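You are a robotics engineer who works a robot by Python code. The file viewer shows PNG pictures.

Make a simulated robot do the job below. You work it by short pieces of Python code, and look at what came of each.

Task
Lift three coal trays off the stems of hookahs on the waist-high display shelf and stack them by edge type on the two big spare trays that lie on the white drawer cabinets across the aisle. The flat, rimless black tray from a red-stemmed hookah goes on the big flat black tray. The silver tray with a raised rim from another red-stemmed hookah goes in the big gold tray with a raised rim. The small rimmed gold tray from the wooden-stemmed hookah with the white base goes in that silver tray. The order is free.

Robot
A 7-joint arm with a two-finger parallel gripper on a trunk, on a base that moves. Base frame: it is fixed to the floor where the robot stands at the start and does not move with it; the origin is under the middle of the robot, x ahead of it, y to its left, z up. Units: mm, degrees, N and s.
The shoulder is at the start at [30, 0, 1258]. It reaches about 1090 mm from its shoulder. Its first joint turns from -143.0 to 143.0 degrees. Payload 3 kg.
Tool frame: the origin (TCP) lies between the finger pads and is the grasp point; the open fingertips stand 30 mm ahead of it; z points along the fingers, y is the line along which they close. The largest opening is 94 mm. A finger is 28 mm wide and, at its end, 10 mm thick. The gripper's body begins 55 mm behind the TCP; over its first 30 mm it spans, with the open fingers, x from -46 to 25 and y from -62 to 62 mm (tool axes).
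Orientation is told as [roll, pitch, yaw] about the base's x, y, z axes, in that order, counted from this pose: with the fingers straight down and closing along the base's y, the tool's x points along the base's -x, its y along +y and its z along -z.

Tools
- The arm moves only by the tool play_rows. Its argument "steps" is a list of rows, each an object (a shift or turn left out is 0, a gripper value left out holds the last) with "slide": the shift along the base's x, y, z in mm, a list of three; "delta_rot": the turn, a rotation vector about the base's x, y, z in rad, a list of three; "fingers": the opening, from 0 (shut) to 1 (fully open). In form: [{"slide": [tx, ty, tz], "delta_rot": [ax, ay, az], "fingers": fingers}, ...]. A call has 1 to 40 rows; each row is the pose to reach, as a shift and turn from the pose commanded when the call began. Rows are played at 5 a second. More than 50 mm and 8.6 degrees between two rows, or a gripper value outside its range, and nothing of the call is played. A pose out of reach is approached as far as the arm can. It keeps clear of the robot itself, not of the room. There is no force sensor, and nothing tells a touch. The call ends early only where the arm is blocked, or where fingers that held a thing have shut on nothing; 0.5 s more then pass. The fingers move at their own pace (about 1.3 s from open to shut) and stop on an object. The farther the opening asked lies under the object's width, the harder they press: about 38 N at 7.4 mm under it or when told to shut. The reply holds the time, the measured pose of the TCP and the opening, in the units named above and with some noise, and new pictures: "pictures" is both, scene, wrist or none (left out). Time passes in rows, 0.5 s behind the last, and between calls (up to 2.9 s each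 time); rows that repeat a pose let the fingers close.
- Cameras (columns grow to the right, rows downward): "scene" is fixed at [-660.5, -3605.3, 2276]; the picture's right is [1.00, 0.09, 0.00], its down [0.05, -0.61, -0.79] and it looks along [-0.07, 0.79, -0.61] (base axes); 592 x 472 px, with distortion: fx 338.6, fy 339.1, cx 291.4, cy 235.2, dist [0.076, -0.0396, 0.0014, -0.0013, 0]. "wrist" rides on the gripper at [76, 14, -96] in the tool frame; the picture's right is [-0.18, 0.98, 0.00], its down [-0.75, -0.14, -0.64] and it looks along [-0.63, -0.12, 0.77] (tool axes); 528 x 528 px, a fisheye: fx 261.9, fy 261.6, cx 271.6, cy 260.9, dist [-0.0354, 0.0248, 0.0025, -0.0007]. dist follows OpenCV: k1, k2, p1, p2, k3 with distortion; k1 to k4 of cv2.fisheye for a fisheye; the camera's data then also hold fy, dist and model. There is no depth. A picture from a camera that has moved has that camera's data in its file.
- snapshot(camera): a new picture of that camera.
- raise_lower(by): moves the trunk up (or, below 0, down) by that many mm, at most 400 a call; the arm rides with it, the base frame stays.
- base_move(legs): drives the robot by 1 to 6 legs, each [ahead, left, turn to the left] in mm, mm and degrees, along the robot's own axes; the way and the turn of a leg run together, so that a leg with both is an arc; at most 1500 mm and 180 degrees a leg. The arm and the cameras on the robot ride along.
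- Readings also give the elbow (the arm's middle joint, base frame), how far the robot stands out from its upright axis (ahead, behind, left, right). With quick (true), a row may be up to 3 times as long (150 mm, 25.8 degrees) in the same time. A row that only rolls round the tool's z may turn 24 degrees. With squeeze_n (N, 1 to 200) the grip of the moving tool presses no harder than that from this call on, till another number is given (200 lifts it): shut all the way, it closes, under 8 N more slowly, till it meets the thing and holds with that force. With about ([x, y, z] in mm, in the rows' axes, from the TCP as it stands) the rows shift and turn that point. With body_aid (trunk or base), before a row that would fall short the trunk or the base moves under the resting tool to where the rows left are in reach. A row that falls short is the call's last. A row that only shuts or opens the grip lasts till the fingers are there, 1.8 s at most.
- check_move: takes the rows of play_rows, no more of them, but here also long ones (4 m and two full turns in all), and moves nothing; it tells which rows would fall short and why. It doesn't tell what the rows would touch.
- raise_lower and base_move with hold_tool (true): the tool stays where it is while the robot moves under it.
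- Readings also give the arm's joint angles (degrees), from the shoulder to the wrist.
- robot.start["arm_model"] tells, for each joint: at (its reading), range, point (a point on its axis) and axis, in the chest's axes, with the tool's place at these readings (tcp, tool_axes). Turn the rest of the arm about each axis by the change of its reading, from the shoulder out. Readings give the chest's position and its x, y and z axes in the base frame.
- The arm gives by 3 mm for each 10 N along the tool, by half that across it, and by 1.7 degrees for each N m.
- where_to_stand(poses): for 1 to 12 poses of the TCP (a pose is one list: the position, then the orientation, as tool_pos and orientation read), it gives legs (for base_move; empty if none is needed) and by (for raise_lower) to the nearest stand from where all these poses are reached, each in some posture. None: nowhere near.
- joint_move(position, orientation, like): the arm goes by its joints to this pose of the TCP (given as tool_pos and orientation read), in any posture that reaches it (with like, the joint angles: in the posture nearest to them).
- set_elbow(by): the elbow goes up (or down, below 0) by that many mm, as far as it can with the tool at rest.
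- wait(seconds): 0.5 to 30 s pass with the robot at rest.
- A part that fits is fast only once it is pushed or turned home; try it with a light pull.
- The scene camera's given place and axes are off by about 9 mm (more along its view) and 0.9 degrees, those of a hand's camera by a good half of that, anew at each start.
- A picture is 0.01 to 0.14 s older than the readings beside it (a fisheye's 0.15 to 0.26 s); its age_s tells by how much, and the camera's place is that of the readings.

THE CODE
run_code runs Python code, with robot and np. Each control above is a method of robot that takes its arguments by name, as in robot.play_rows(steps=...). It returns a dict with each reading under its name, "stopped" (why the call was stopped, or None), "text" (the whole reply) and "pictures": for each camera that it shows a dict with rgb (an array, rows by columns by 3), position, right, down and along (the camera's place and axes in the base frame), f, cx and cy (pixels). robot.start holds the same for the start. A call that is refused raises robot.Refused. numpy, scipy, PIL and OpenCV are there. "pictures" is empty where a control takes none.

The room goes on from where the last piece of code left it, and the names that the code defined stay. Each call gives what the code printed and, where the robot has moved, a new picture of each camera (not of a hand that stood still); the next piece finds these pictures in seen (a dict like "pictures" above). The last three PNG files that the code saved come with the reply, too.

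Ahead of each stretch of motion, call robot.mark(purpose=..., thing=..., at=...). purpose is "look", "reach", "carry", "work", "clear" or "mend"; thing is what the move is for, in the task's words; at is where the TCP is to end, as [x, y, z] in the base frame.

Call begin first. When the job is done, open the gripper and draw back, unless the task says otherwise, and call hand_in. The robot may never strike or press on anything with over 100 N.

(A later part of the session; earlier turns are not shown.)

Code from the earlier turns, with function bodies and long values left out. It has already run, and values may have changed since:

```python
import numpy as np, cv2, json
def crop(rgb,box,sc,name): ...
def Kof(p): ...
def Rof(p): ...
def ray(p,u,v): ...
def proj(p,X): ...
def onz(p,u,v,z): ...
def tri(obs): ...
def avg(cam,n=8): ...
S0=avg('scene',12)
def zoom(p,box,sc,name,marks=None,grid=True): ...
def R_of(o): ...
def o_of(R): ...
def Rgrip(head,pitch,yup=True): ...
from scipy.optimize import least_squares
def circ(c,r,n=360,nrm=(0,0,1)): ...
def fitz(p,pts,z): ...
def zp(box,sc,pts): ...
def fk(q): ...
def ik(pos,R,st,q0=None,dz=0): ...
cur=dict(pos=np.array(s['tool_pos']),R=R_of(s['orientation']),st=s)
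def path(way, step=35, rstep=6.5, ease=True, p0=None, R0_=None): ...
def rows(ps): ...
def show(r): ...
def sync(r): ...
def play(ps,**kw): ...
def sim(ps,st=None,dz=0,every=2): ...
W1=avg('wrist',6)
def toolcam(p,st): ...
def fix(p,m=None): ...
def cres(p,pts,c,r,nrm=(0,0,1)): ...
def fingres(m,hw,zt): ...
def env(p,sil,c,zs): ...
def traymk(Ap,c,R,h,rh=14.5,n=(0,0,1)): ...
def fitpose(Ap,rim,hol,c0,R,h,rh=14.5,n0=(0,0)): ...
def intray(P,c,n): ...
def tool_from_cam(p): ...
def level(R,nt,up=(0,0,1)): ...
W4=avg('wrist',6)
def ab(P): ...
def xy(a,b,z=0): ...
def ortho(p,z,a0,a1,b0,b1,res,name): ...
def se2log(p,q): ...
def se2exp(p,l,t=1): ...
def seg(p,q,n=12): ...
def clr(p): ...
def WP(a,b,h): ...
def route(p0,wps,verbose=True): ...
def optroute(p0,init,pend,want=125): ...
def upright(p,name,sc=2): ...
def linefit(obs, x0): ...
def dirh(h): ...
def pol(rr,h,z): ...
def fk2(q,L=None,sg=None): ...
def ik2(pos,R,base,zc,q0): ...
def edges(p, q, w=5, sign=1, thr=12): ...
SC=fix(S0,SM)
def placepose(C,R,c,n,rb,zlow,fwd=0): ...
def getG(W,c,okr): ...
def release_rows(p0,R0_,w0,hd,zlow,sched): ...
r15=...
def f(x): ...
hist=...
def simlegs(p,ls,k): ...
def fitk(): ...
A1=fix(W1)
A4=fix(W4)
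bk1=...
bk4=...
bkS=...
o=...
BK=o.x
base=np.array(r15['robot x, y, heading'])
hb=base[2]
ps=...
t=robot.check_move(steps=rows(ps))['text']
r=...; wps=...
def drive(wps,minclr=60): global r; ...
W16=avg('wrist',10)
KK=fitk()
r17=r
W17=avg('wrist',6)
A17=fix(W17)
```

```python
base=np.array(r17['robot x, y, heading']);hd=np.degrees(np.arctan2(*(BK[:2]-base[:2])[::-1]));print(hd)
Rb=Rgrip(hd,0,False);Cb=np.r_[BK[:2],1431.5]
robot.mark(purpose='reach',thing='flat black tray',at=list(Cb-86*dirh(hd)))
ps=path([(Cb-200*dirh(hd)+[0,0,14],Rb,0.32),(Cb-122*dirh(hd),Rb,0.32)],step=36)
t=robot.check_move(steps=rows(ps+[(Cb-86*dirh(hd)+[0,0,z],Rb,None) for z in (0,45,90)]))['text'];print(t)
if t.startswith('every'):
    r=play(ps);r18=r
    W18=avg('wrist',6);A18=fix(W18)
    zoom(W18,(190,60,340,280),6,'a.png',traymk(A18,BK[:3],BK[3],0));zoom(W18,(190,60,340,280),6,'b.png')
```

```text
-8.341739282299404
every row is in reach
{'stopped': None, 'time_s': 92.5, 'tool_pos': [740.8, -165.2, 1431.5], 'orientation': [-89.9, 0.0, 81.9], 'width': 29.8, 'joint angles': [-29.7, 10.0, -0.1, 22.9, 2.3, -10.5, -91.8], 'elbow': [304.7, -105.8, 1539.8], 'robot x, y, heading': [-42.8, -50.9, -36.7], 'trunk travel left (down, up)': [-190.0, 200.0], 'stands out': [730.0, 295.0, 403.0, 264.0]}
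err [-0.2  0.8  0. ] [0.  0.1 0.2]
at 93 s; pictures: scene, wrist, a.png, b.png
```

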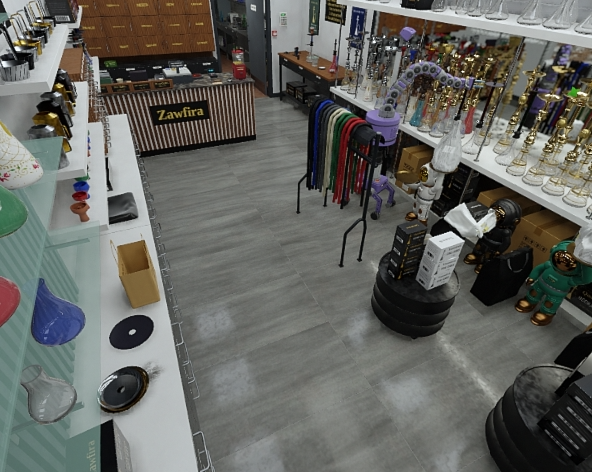

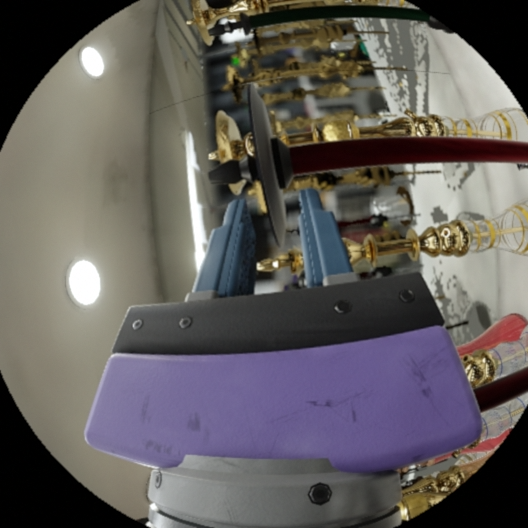

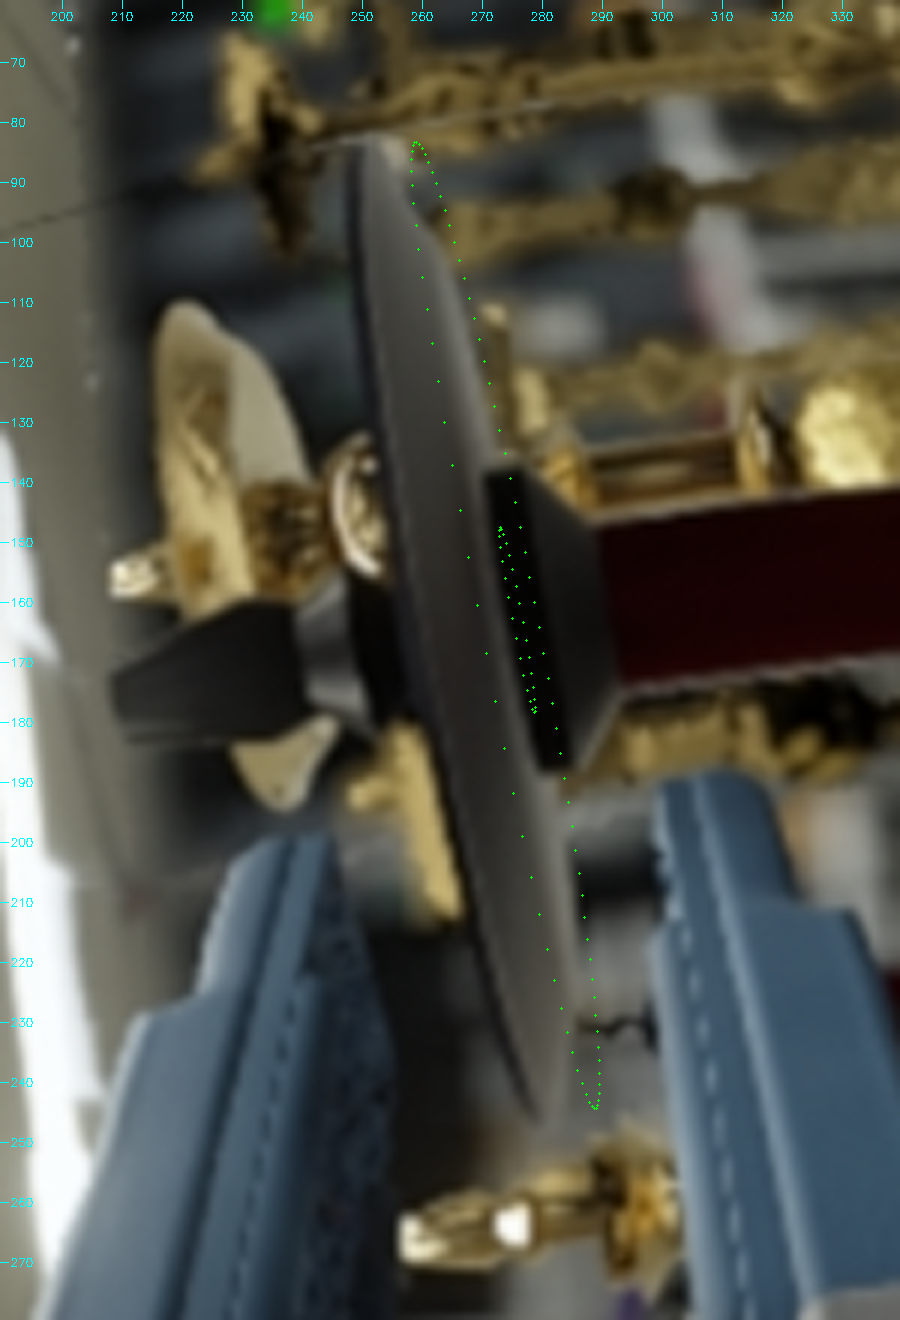

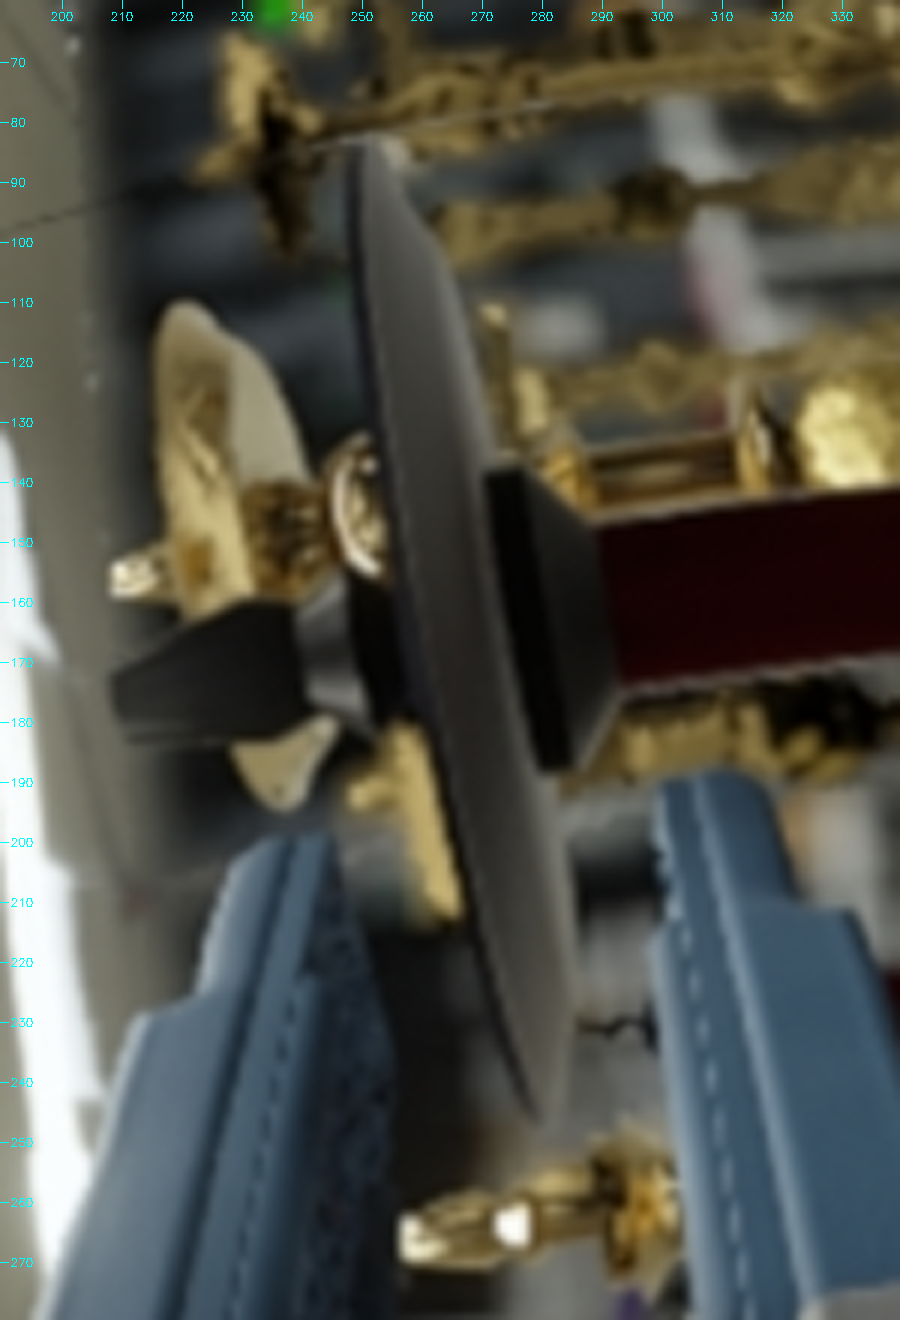

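```python
top18=zp((190,60),6,[(362,137),(348,190),(352,280),(368,420),(392,580),(425,750),(462,900),(497,1035),(527,1112),(543,1127)])
bot18=zp((190,60),6,[(440,243),(470,340),(495,450),(560,800),(577,930),(576,1010)])
def f(x): return np.r_[cres(A18,top18,x[:3],x[3]),cres(A18,bot18,[x[0],x[1],x[4]],x[5]),(x[3]-74.7)/.7,(x[:2]-BK[:2])/3]
o=least_squares(f,[*BK[:2],1436,75,1431,57]);print(o.x,o.fun);BK2=o.x
zoom(W18,(190,60,340,280),6,'a.png',list(proj(A18,circ(BK2[:3],BK2[3],90)))+list(proj(A18,circ([*BK2[:2],BK2[4]],BK2[5],60))))
pt,Rt=tool_from_cam(W18);off=(pt+np.array(r18['tool_pos']))/2-cur['pos'];print('offset',off)
Gb=np.r_[BK2[:2],(BK2[2]+BK2[4])/2]-80*dirh(hd)-off*.7;print(Gb)
assert abs(Gb[2]-1433)<4
r=play(path([(Gb,Rb,0.25)],step=14)+[(Gb,Rb,0.0)]);r19=r
W19=avg('wrist',6);A19=fix(W19)
zoom(W19,(180,60,340,300),5,'b.png',list(proj(A19,circ(BK2[:3],BK2[3],90)))+list(proj(A19,circ([*BK2[:2],BK2[4]],23,20))))
```

```text
[ 858.9 -184.5 1437.6   75.2 1430.7   59.4] [-0.8  0.5  0.4  0.1 -0.3 -0.4 -0.  -0.4 -0.3 -0.2 -0.1 -0.   0.2  0.
 -0.1  0.   0.7 -1.  -0.3]
offset [-0.8  0.1 -0.3]
[ 780.3 -173.  1434.4]
{'stopped': None, 'time_s': 94.7, 'tool_pos': [781.2, -173.0, 1433.7], 'orientation': [-89.9, -0.1, 81.9], 'width': 5.5, 'joint angles': [-29.0, 12.3, -0.4, 19.6, 2.1, -8.5, -91.1], 'elbow': [335.7, -110.4, 1521.7], 'robot x, y, heading': [-42.9, -50.8, -36.7], 'trunk travel left (down, up)': [-190.0, 200.0], 'stands out': [766.0, 295.0, 420.0, 264.0]}
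err [ 0.9 -0.  -0.7] [0.1 0.1 0.2]
at 95 s; pictures: scene, wrist, a.png, b.png
```

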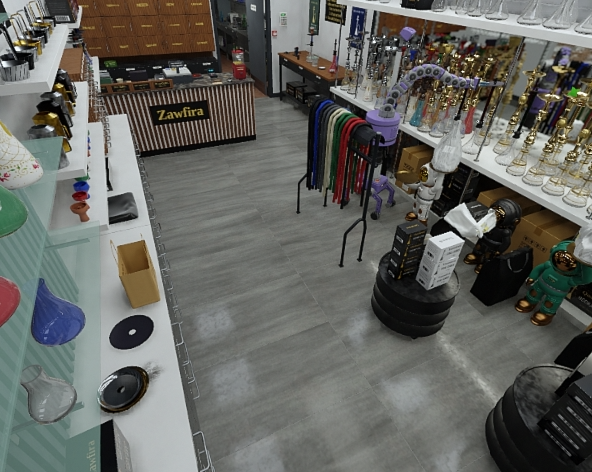

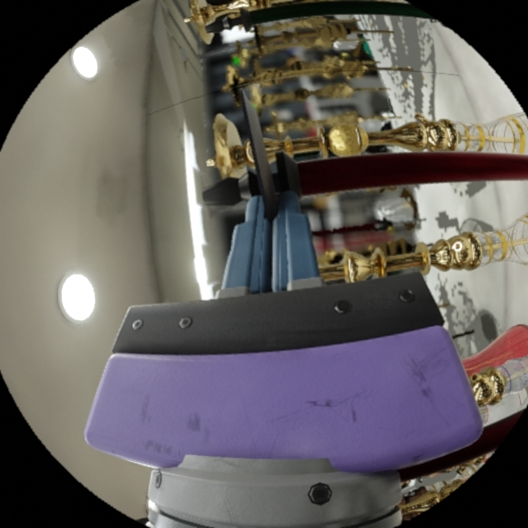

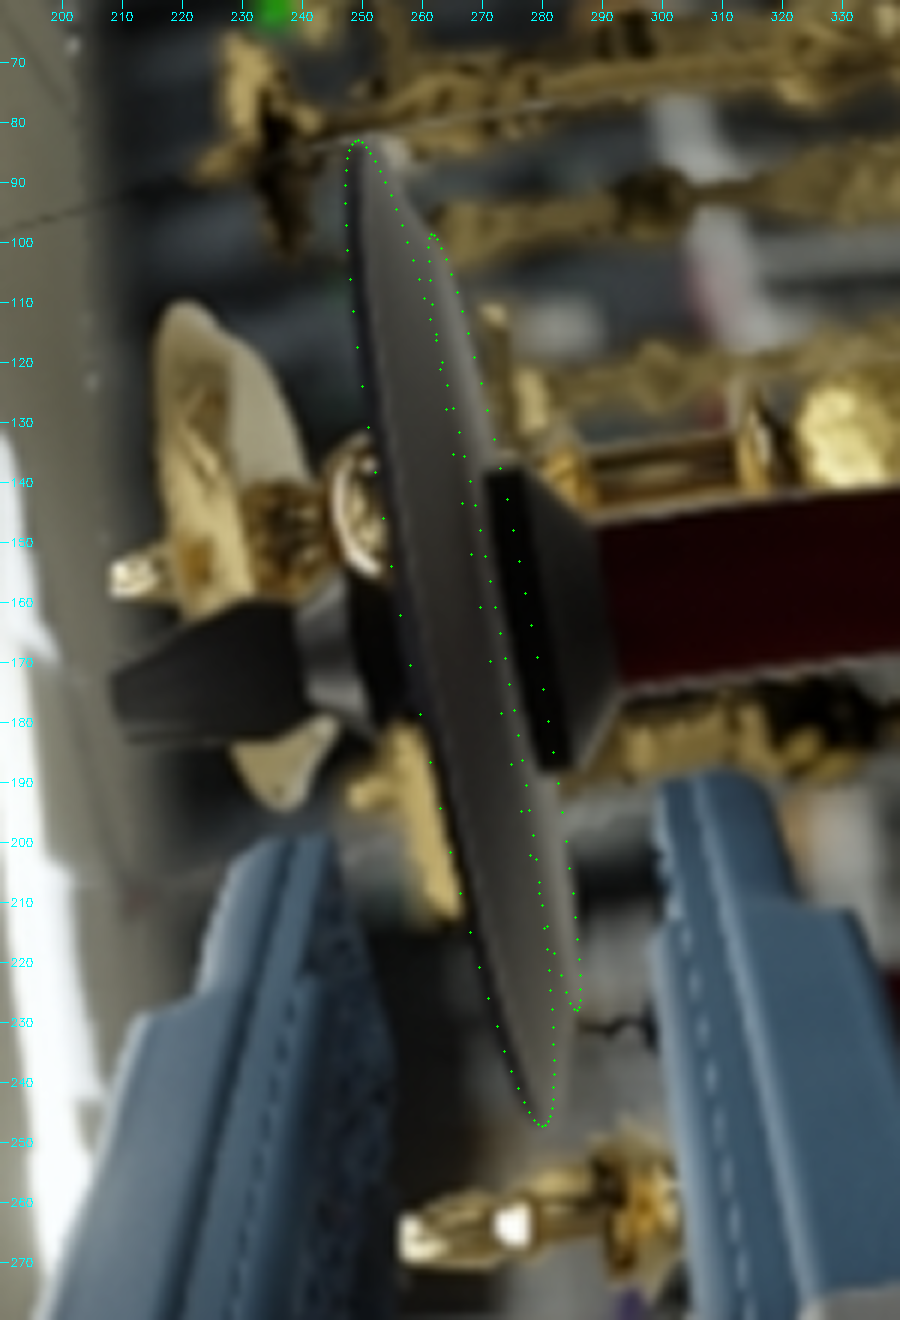

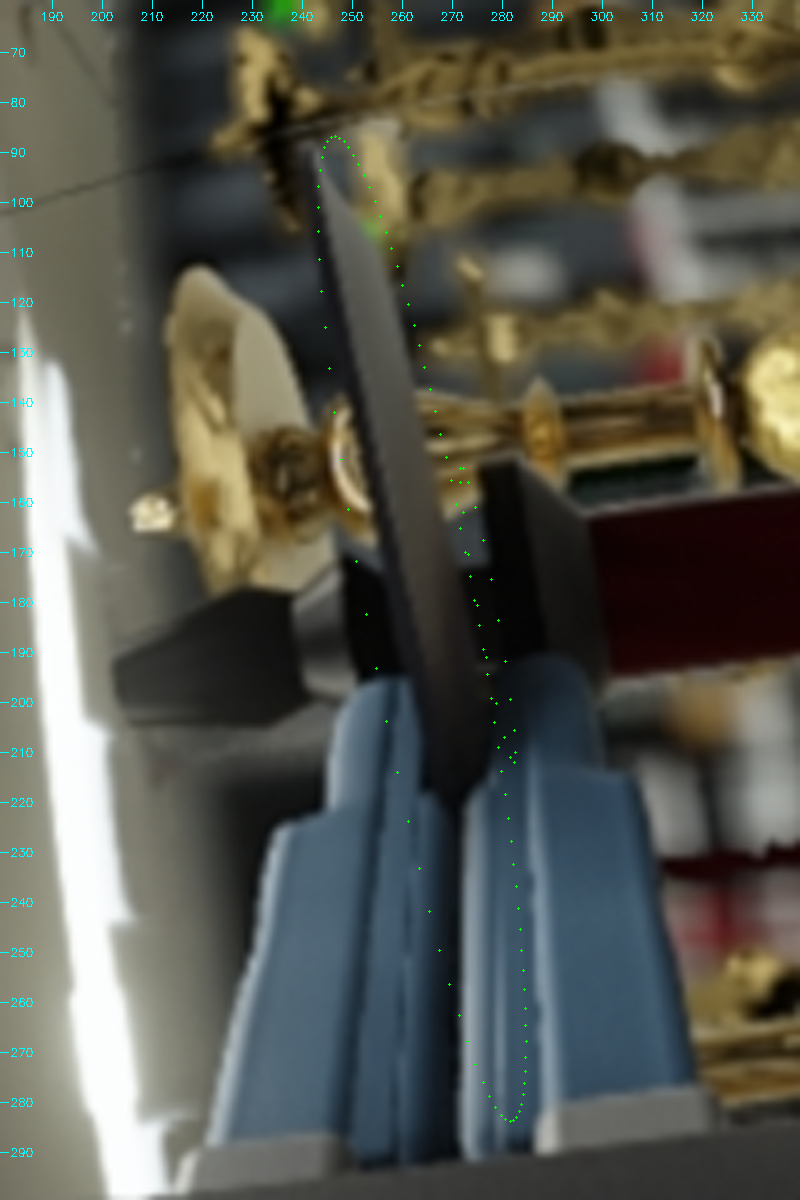

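```python
robot.mark(purpose='carry',thing='flat black tray',at=list(Gb+[0,0,85]))
r=play([(Gb+[0,0,z],Rb,None) for z in (4,10,16,22,28,34)]);r20=r
W20=avg('wrist',6);A20=fix(W20)
zoom(W20,(180,60,380,300),5,'b.png',list(proj(A20,circ([*BK2[:2],1428.5],23,20))))
```

```text
{'stopped': None, 'time_s': 96.3, 'tool_pos': [780.6, -172.8, 1468.8], 'orientation': [-89.9, -0.1, 81.9], 'width': 6.2, 'joint angles': [-28.5, 11.9, -0.7, 18.4, 2.3, -6.5, -90.8], 'elbow': [328.9, -111.8, 1538.4], 'robot x, y, heading': [-42.9, -50.8, -36.7], 'trunk travel left (down, up)': [-190.0, 200.0], 'stands out': [767.0, 295.0, 419.0, 264.0]}
err [0.3 0.2 0.4] [0.1 0.1 0.2]
at 96 s; pictures: scene, wrist, b.png
```

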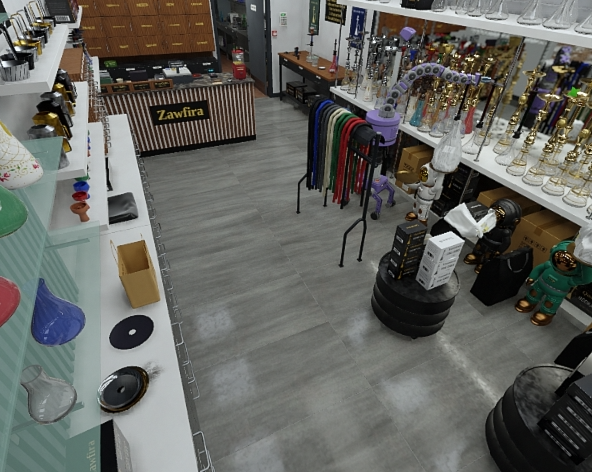

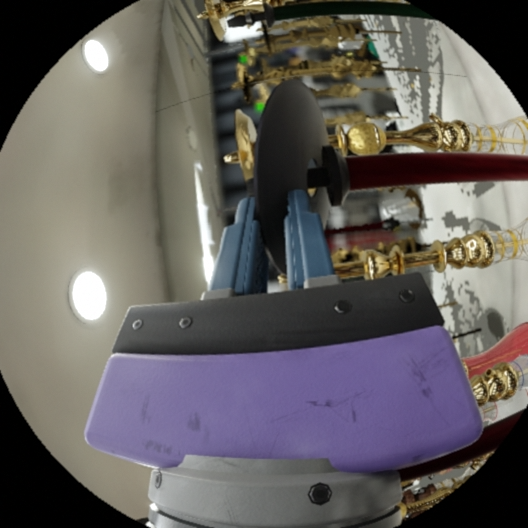

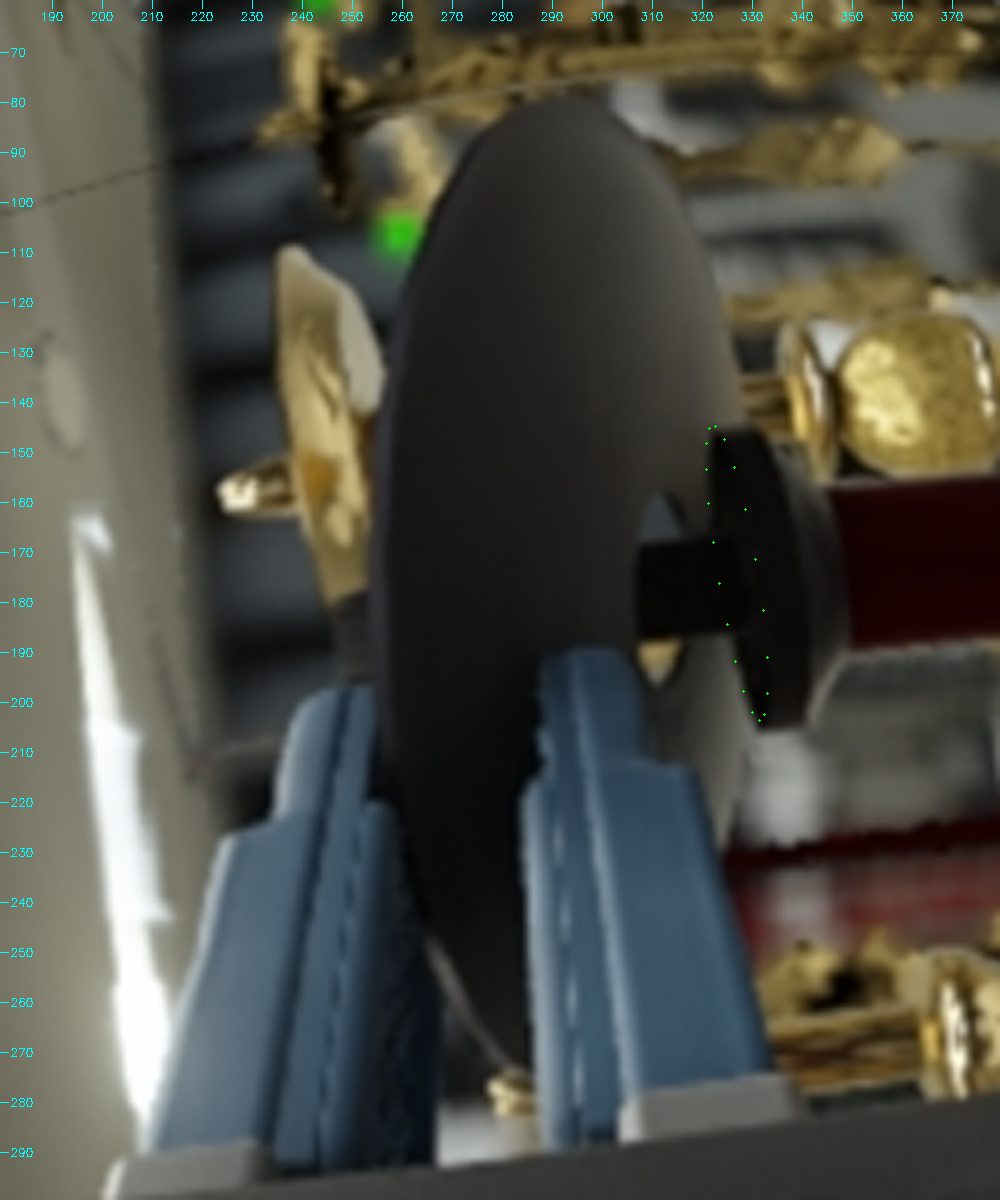

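```python
print(W20['age_s'])
r=robot.wait(seconds=0.6);show(r);r20=r
W20=avg('wrist',6);A20=fix(W20)
zoom(W20,(180,60,380,300),5,'b.png',list(proj(A20,circ([*BK2[:2],1428.5],23,20))))
S20=avg('scene',8);zoom(S20,(440,40,530,170),8,'c.png')
```

```text
0.212
{'stopped': None, 'time_s': 96.9, 'tool_pos': [780.2, -172.6, 1468.9], 'orientation': [-89.9, -0.1, 81.9], 'width': 4.7, 'joint angles': [-28.5, 11.9, -0.7, 18.4, 2.3, -6.5, -90.8], 'elbow': [328.9, -111.8, 1538.4], 'robot x, y, heading': [-42.9, -50.8, -36.7], 'trunk travel left (down, up)': [-190.0, 200.0], 'stands out': [766.0, 295.0, 419.0, 264.0]}
at 97 s; pictures: scene, wrist, b.png, c.png
```

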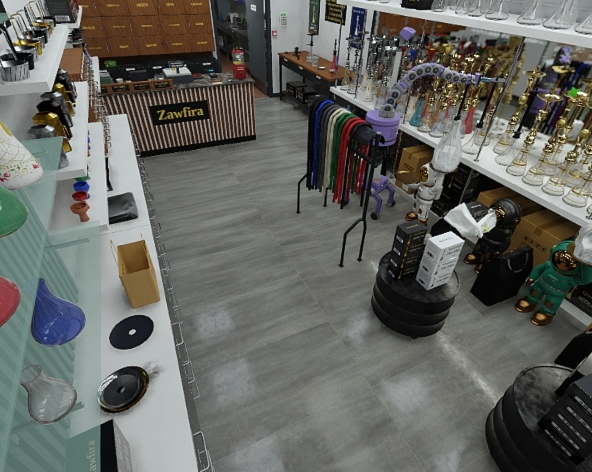

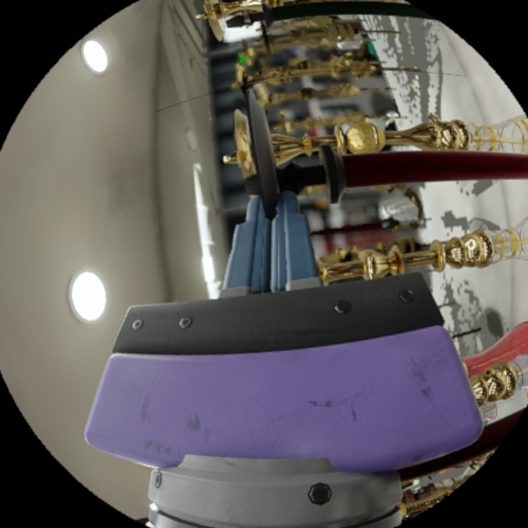

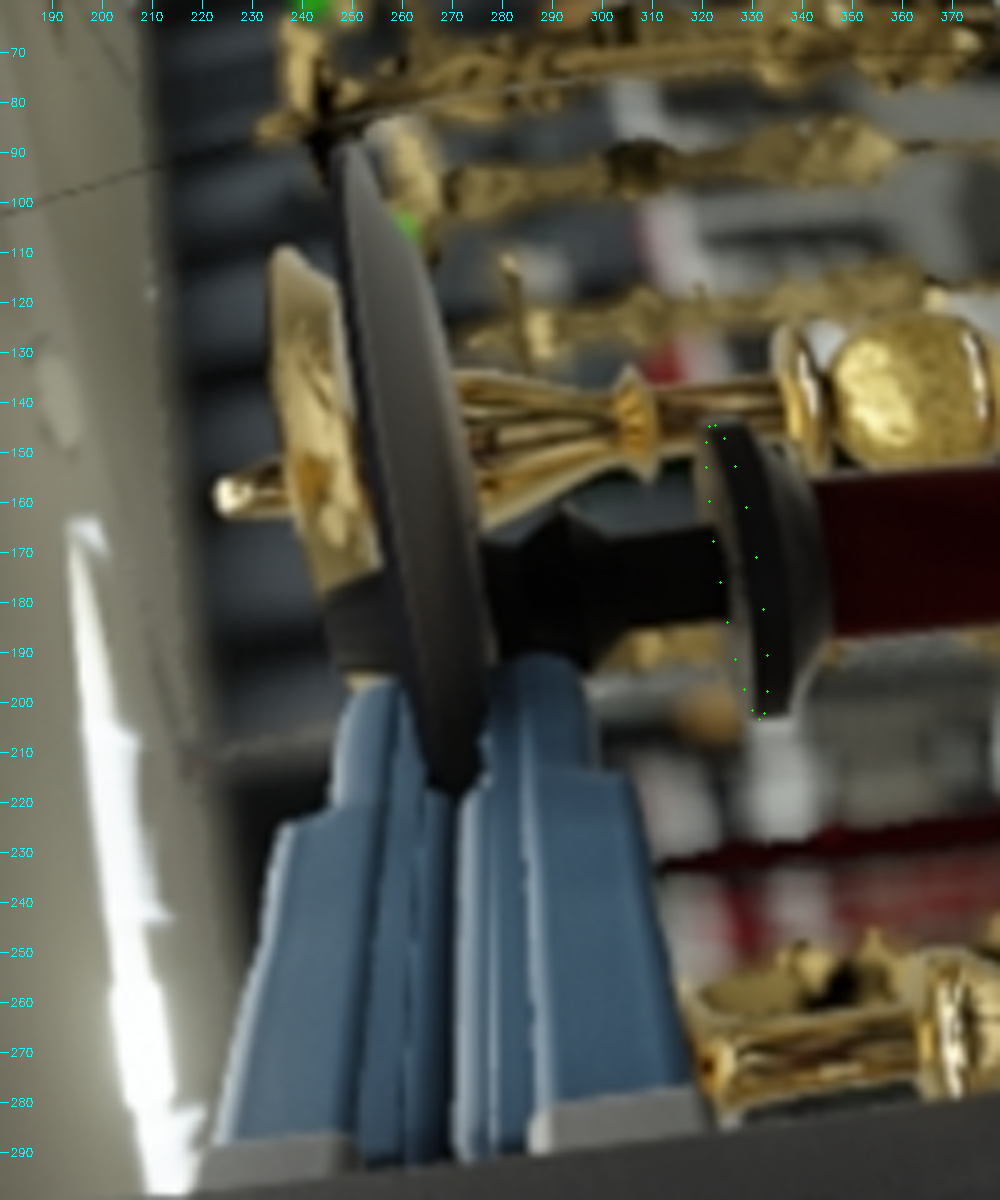

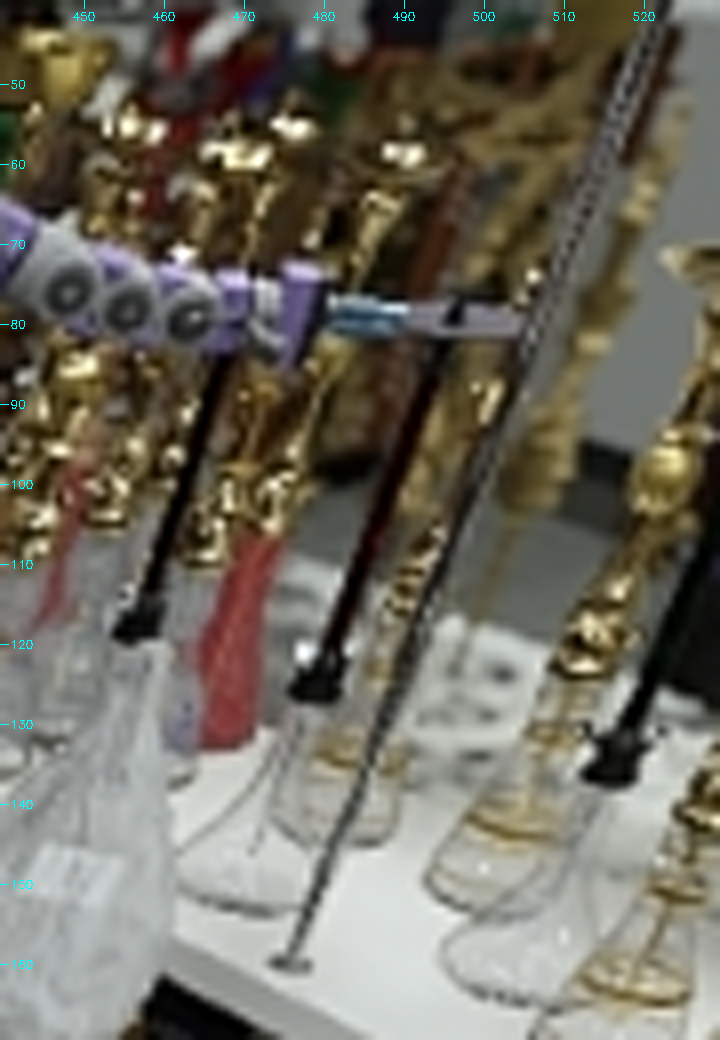

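```python
r=play([(Gb+[0,0,z],Rb,None) for z in (40,50,62,75,87,95)]);r21=r
W21=avg('wrist',4);A21=fix(W21)
zoom(W21,(180,60,420,300),4,'b.png',list(proj(A21,circ([*BK2[:2],1428.5],23,20))))
```

```text
{'stopped': None, 'time_s': 98.3, 'tool_pos': [779.4, -173.5, 1529.2], 'orientation': [-89.9, -0.1, 81.8], 'width': 4.7, 'joint angles': [-26.8, 11.7, -1.9, 15.6, 3.7, -2.6, -90.4], 'elbow': [318.7, -108.8, 1560.0], 'robot x, y, heading': [-42.9, -50.8, -36.7], 'trunk travel left (down, up)': [-190.0, 200.0], 'stands out': [766.0, 295.0, 419.0, 264.0]}
err [-0.9 -0.5 -0.2] [0.1 0.1 0.1]
at 98 s; pictures: scene, wrist, b.png
```

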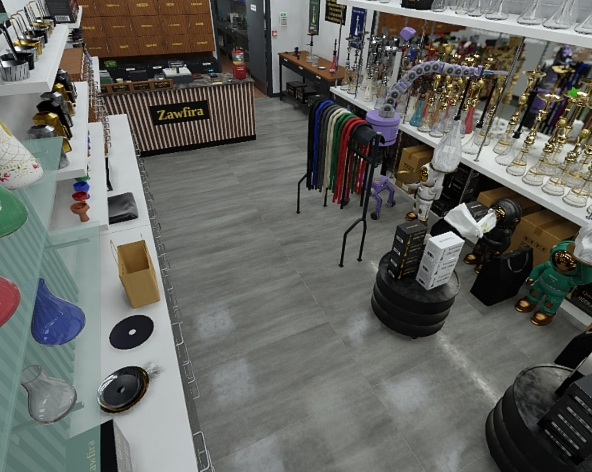

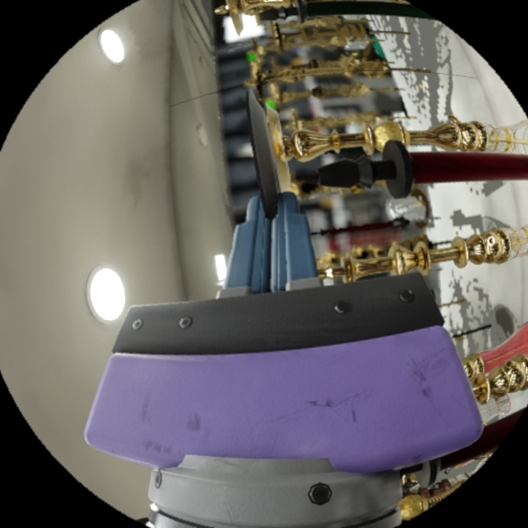

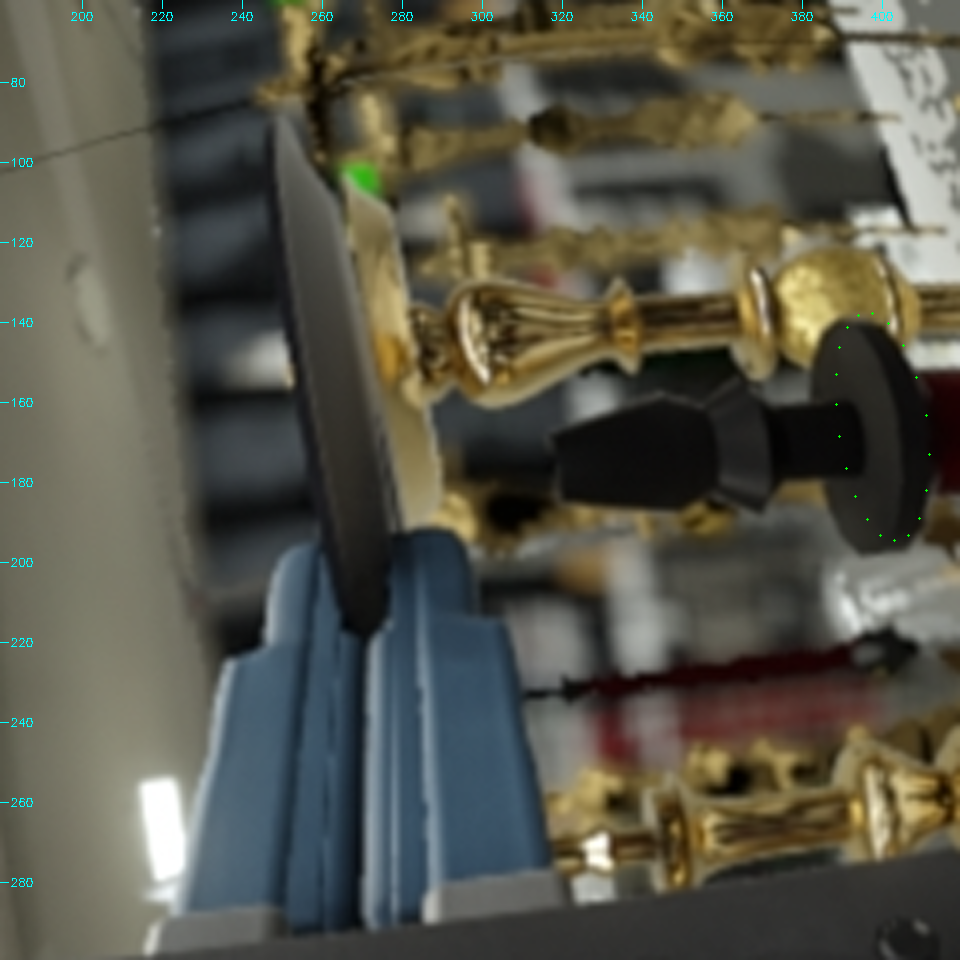

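```python
bb=edges(S0,proj(SC,circ(onz(SC,131.3,331.5,862),100,40)),2.5,thr=25)
x,e=fitz(SC,bb,862);print(x,ab(x),e,len(bb));BB=np.r_[x[:2],857.8];BR=x[2]
robot.mark(purpose='carry',thing='flat black tray',at=list(BB+[70,38,35]))
r=play(path([(pol(520,hd,1535),Rb)],step=42))
drive([WP(-385,700,-36)]);r22=r
W22=avg('wrist',10);A22=fix(W22)
upright(W22,'a.png');zoom(W22,(280,150,440,290),7,'b.png')
```

```text
[-1518.6 -2651.5    99.4] [-2585.6 -1628.2    99.4] 0.34 40
{'stopped': None, 'time_s': 100.6, 'tool_pos': [471.6, -127.5, 1535.3], 'orientation': [-90.0, -0.1, 81.9], 'width': 4.7, 'joint angles': [-30.9, -6.2, -0.2, 34.1, 4.9, -9.3, -93.8], 'elbow': [29.7, -73.2, 1629.5], 'robot x, y, heading': [-42.9, -50.8, -36.7], 'trunk travel left (down, up)': [-190.0, 200.0], 'stands out': [491.0, 295.0, 271.0, 264.0]}
err [-0.3 -1.   0.3] [ 0.1 -0.   0.2]
[-793.   22.    1.] clr 107 -> [-392.3  705.3  -35.2] err [-8.9  1.3  0.8] 104.9 None None 4.7
at 105 s; pictures: scene, wrist, a.png, b.png
```

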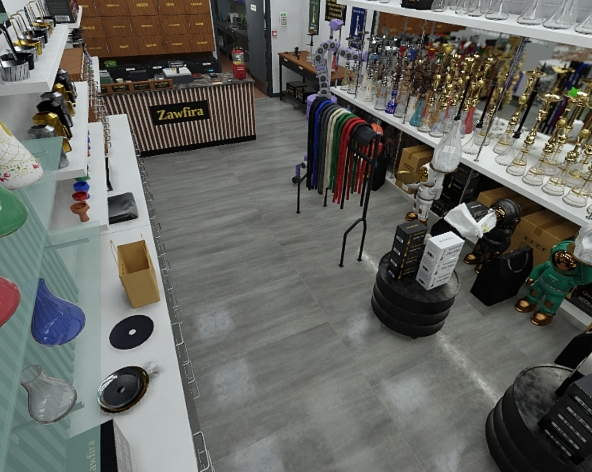

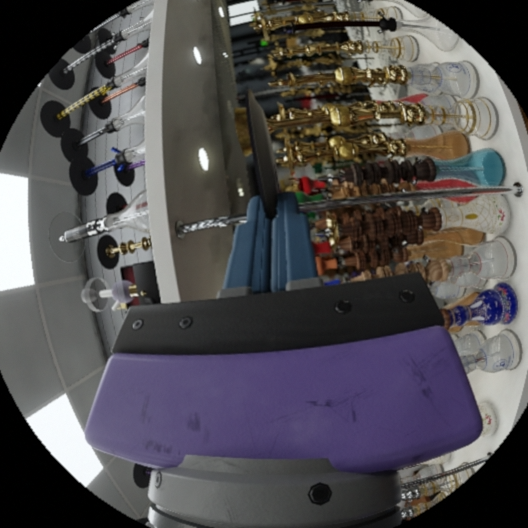

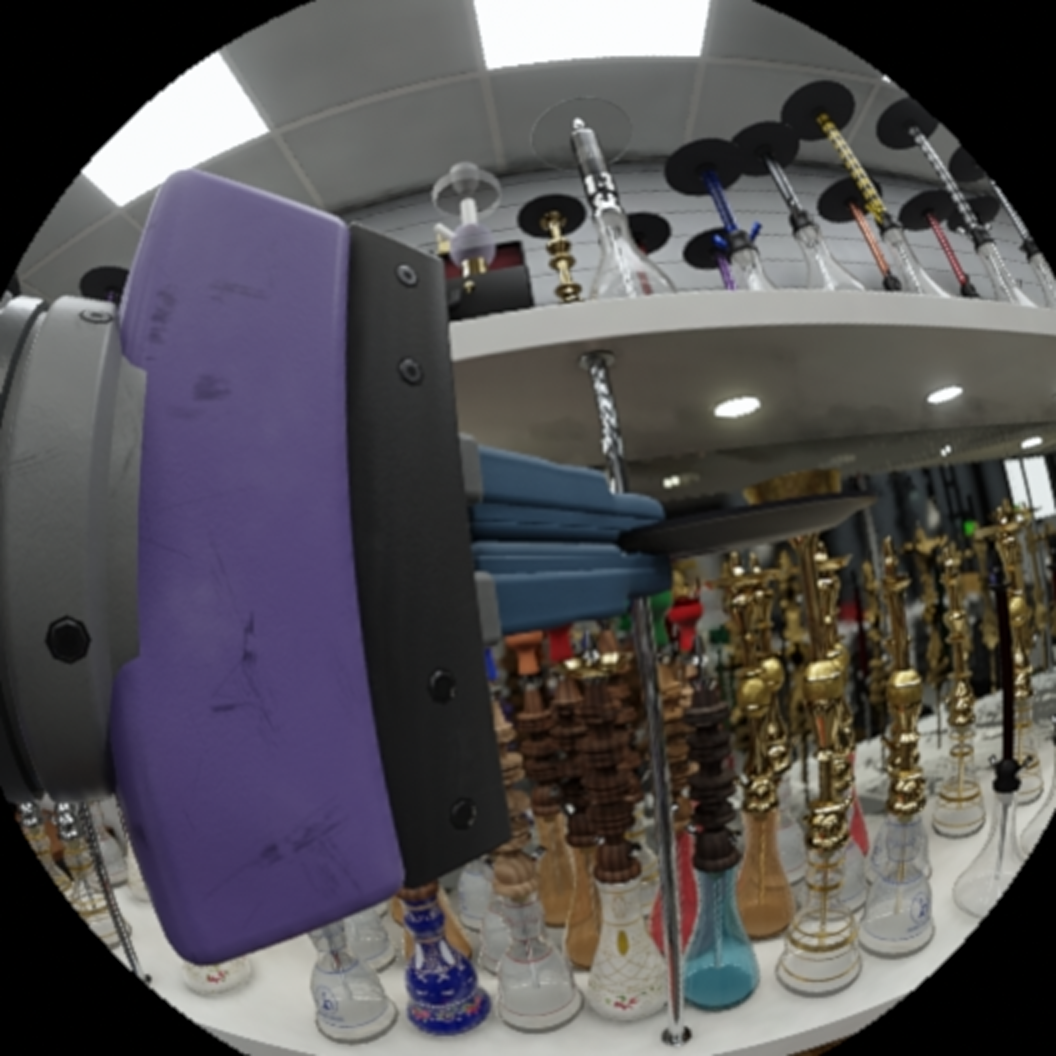

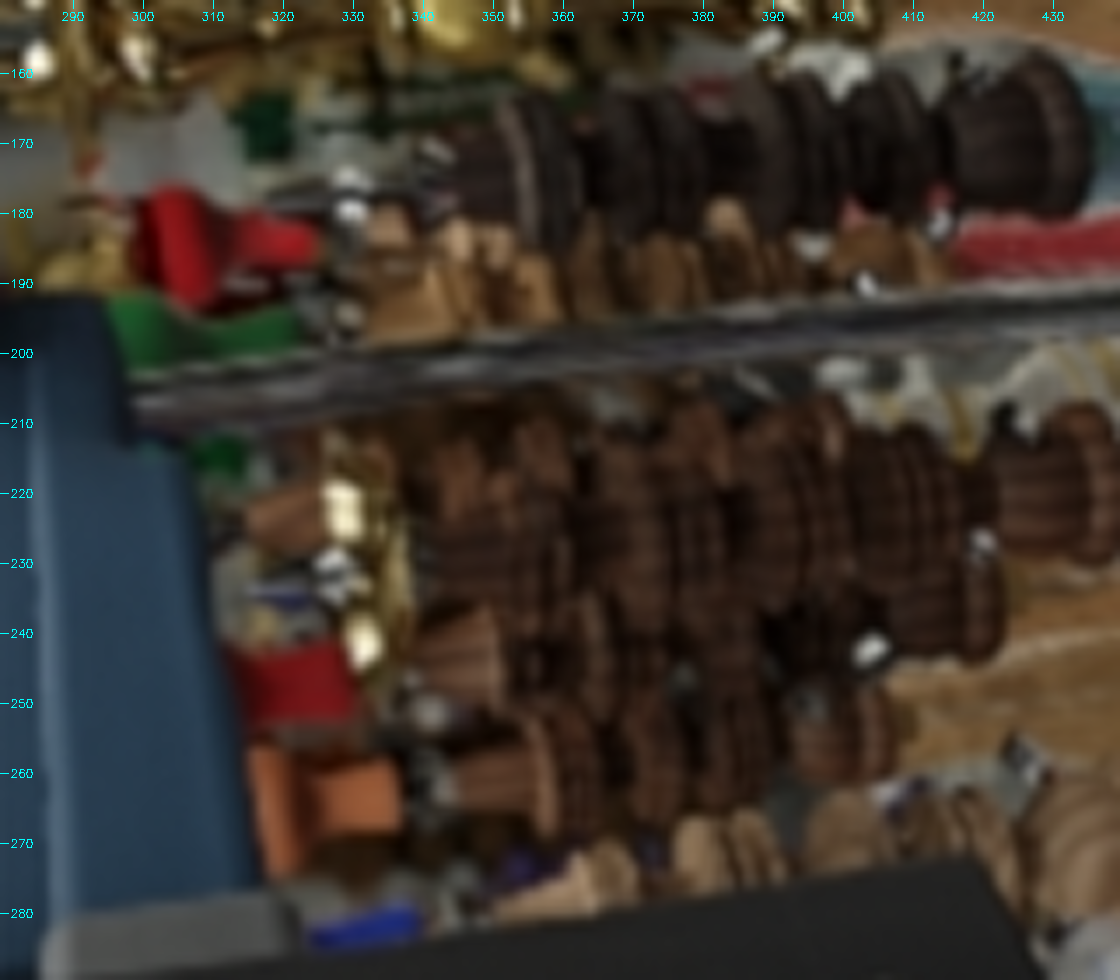

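```python
drive([WP(-1130,700,-88),WP(-1610,-520,-110),WP(-1720,-1615,-160)]);r23=r
show(r)
W23=avg('wrist',4);S23=avg('scene',8)
zoom(S23,(60,130,360,430),3,'a.png')
base=np.array(r['robot x, y, heading']);hd=np.degrees(np.arctan2(*(BB[:2]-base[:2])[::-1]));print(hd,np.linalg.norm(BB[:2]-base[:2]))
```

```text
[   0. -764.  -51.] clr 140 -> [-1109.5   691.6   -86.9] err [22.1  2.2  1.1] 109.1 None leg 1 4.7
too tight 45.204026330840136
{'stopped': None, 'time_s': 109.1, 'tool_pos': [-1032.7, -354.6, 1534.9], 'orientation': [-90.0, -0.1, 31.7], 'width': 4.7, 'joint angles': [-31.1, -6.2, -0.3, 34.1, 5.0, -9.3, -93.8], 'elbow': [-1271.6, 19.4, 1629.4], 'robot x, y, heading': [-1304.3, 89.8, -86.9], 'trunk travel left (down, up)': [-190.0, 200.0], 'stands out': [492.0, 287.0, 272.0, 256.0]}
-94.46984176372376 2749.6572625959375
at 109 s; pictures: scene, wrist, a.png
```

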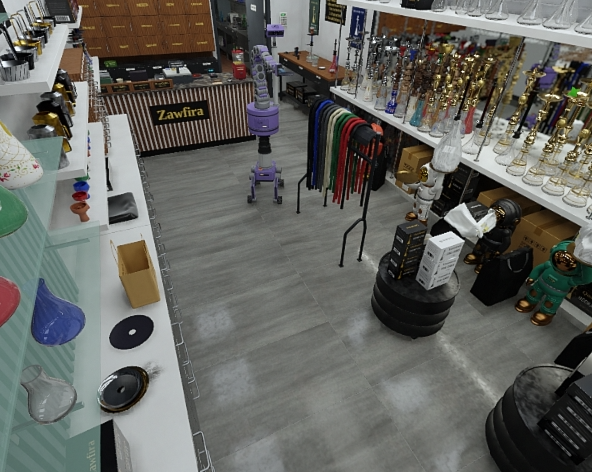

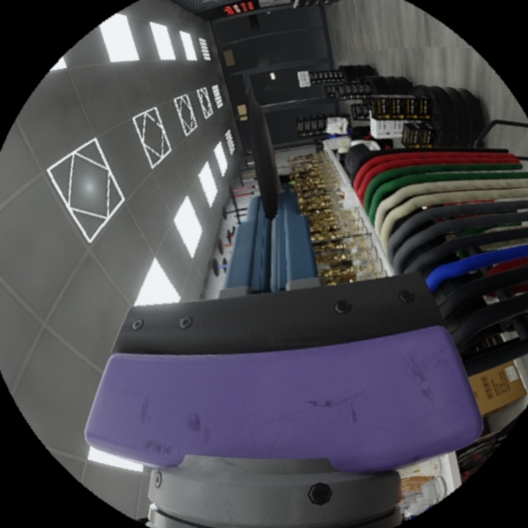

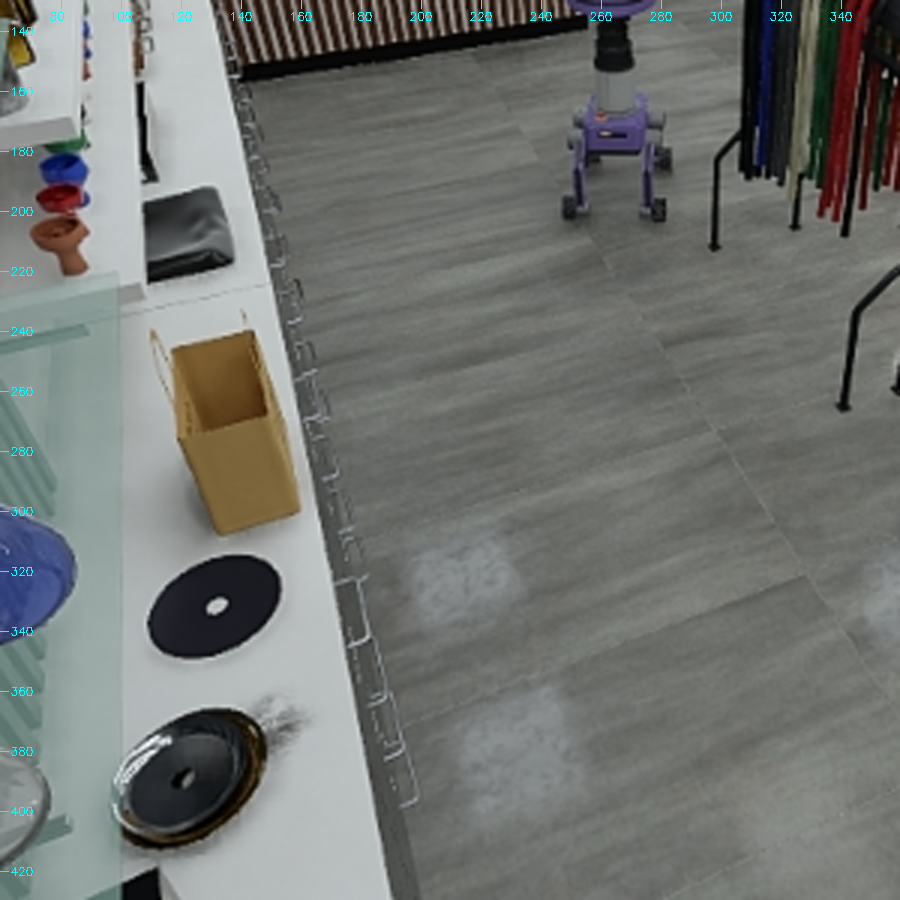

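```python
print('paper bag',[ab(onz(SC,u,v,857)) for u,v in [(132.5,307.8),(159.7,299.5)]])
drive([WP(-1700,-520,-92),WP(-1725,-1670,-160)]);r23=r
show(r)
W23=avg('wrist',4);S23=avg('scene',8)
base=np.array(r['robot x, y, heading']);hd=np.degrees(np.arctan2(*(BB[:2]-base[:2])[::-1]));DB=np.linalg.norm(BB[:2]-base[:2]);print(hd,DB)
zoom(W23,(180,60,340,300),5,'a.png')
u,v=proj(SC,cur['pos']+cur['R']@[0,0,70])[0].astype(int);bx=(u-50,v-40,u+50,v+40);print(bx)
zoom(S23,bx,10,'b.png',list(proj(SC,circ(cur['pos']+cur['R']@[0,-6,79],75,60,cur['R']@[0,-1,-.04]))))
```

```text
paper bag [array([-2575.9, -1473.2,   857. ]), array([-2441.5, -1469.7,   857. ])]
[1348.   34.   -5.] clr 172 -> [-1688.4  -513.3   -92. ] err [ 7.1 11.3  0. ] 115.9 None None 4.7
[ 573. 1086.  -66.] clr 300 -> [-1714.2 -1656.9  -158.8] err [ 3.4 16.7  1.2] 122.2 None leg 1 4.7
{'stopped': None, 'time_s': 122.2, 'tool_pos': [-1074.5, -2660.1, 1535.2], 'orientation': [-90.0, -0.1, -40.2], 'width': 4.7, 'joint angles': [-30.6, -6.3, 0.1, 34.1, 4.6, -9.3, -93.9], 'elbow': [-795.2, -2316.0, 1629.4], 'robot x, y, heading': [-735.7, -2267.7, -158.8], 'trunk travel left (down, up)': [-190.0, 200.0], 'stands out': [491.0, 293.0, 270.0, 268.0]}
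-153.88471789262599 871.9053881724712
(np.int64(131), np.int64(196), np.int64(231), np.int64(276))
at 122 s; pictures: scene, wrist, a.png, b.png
```

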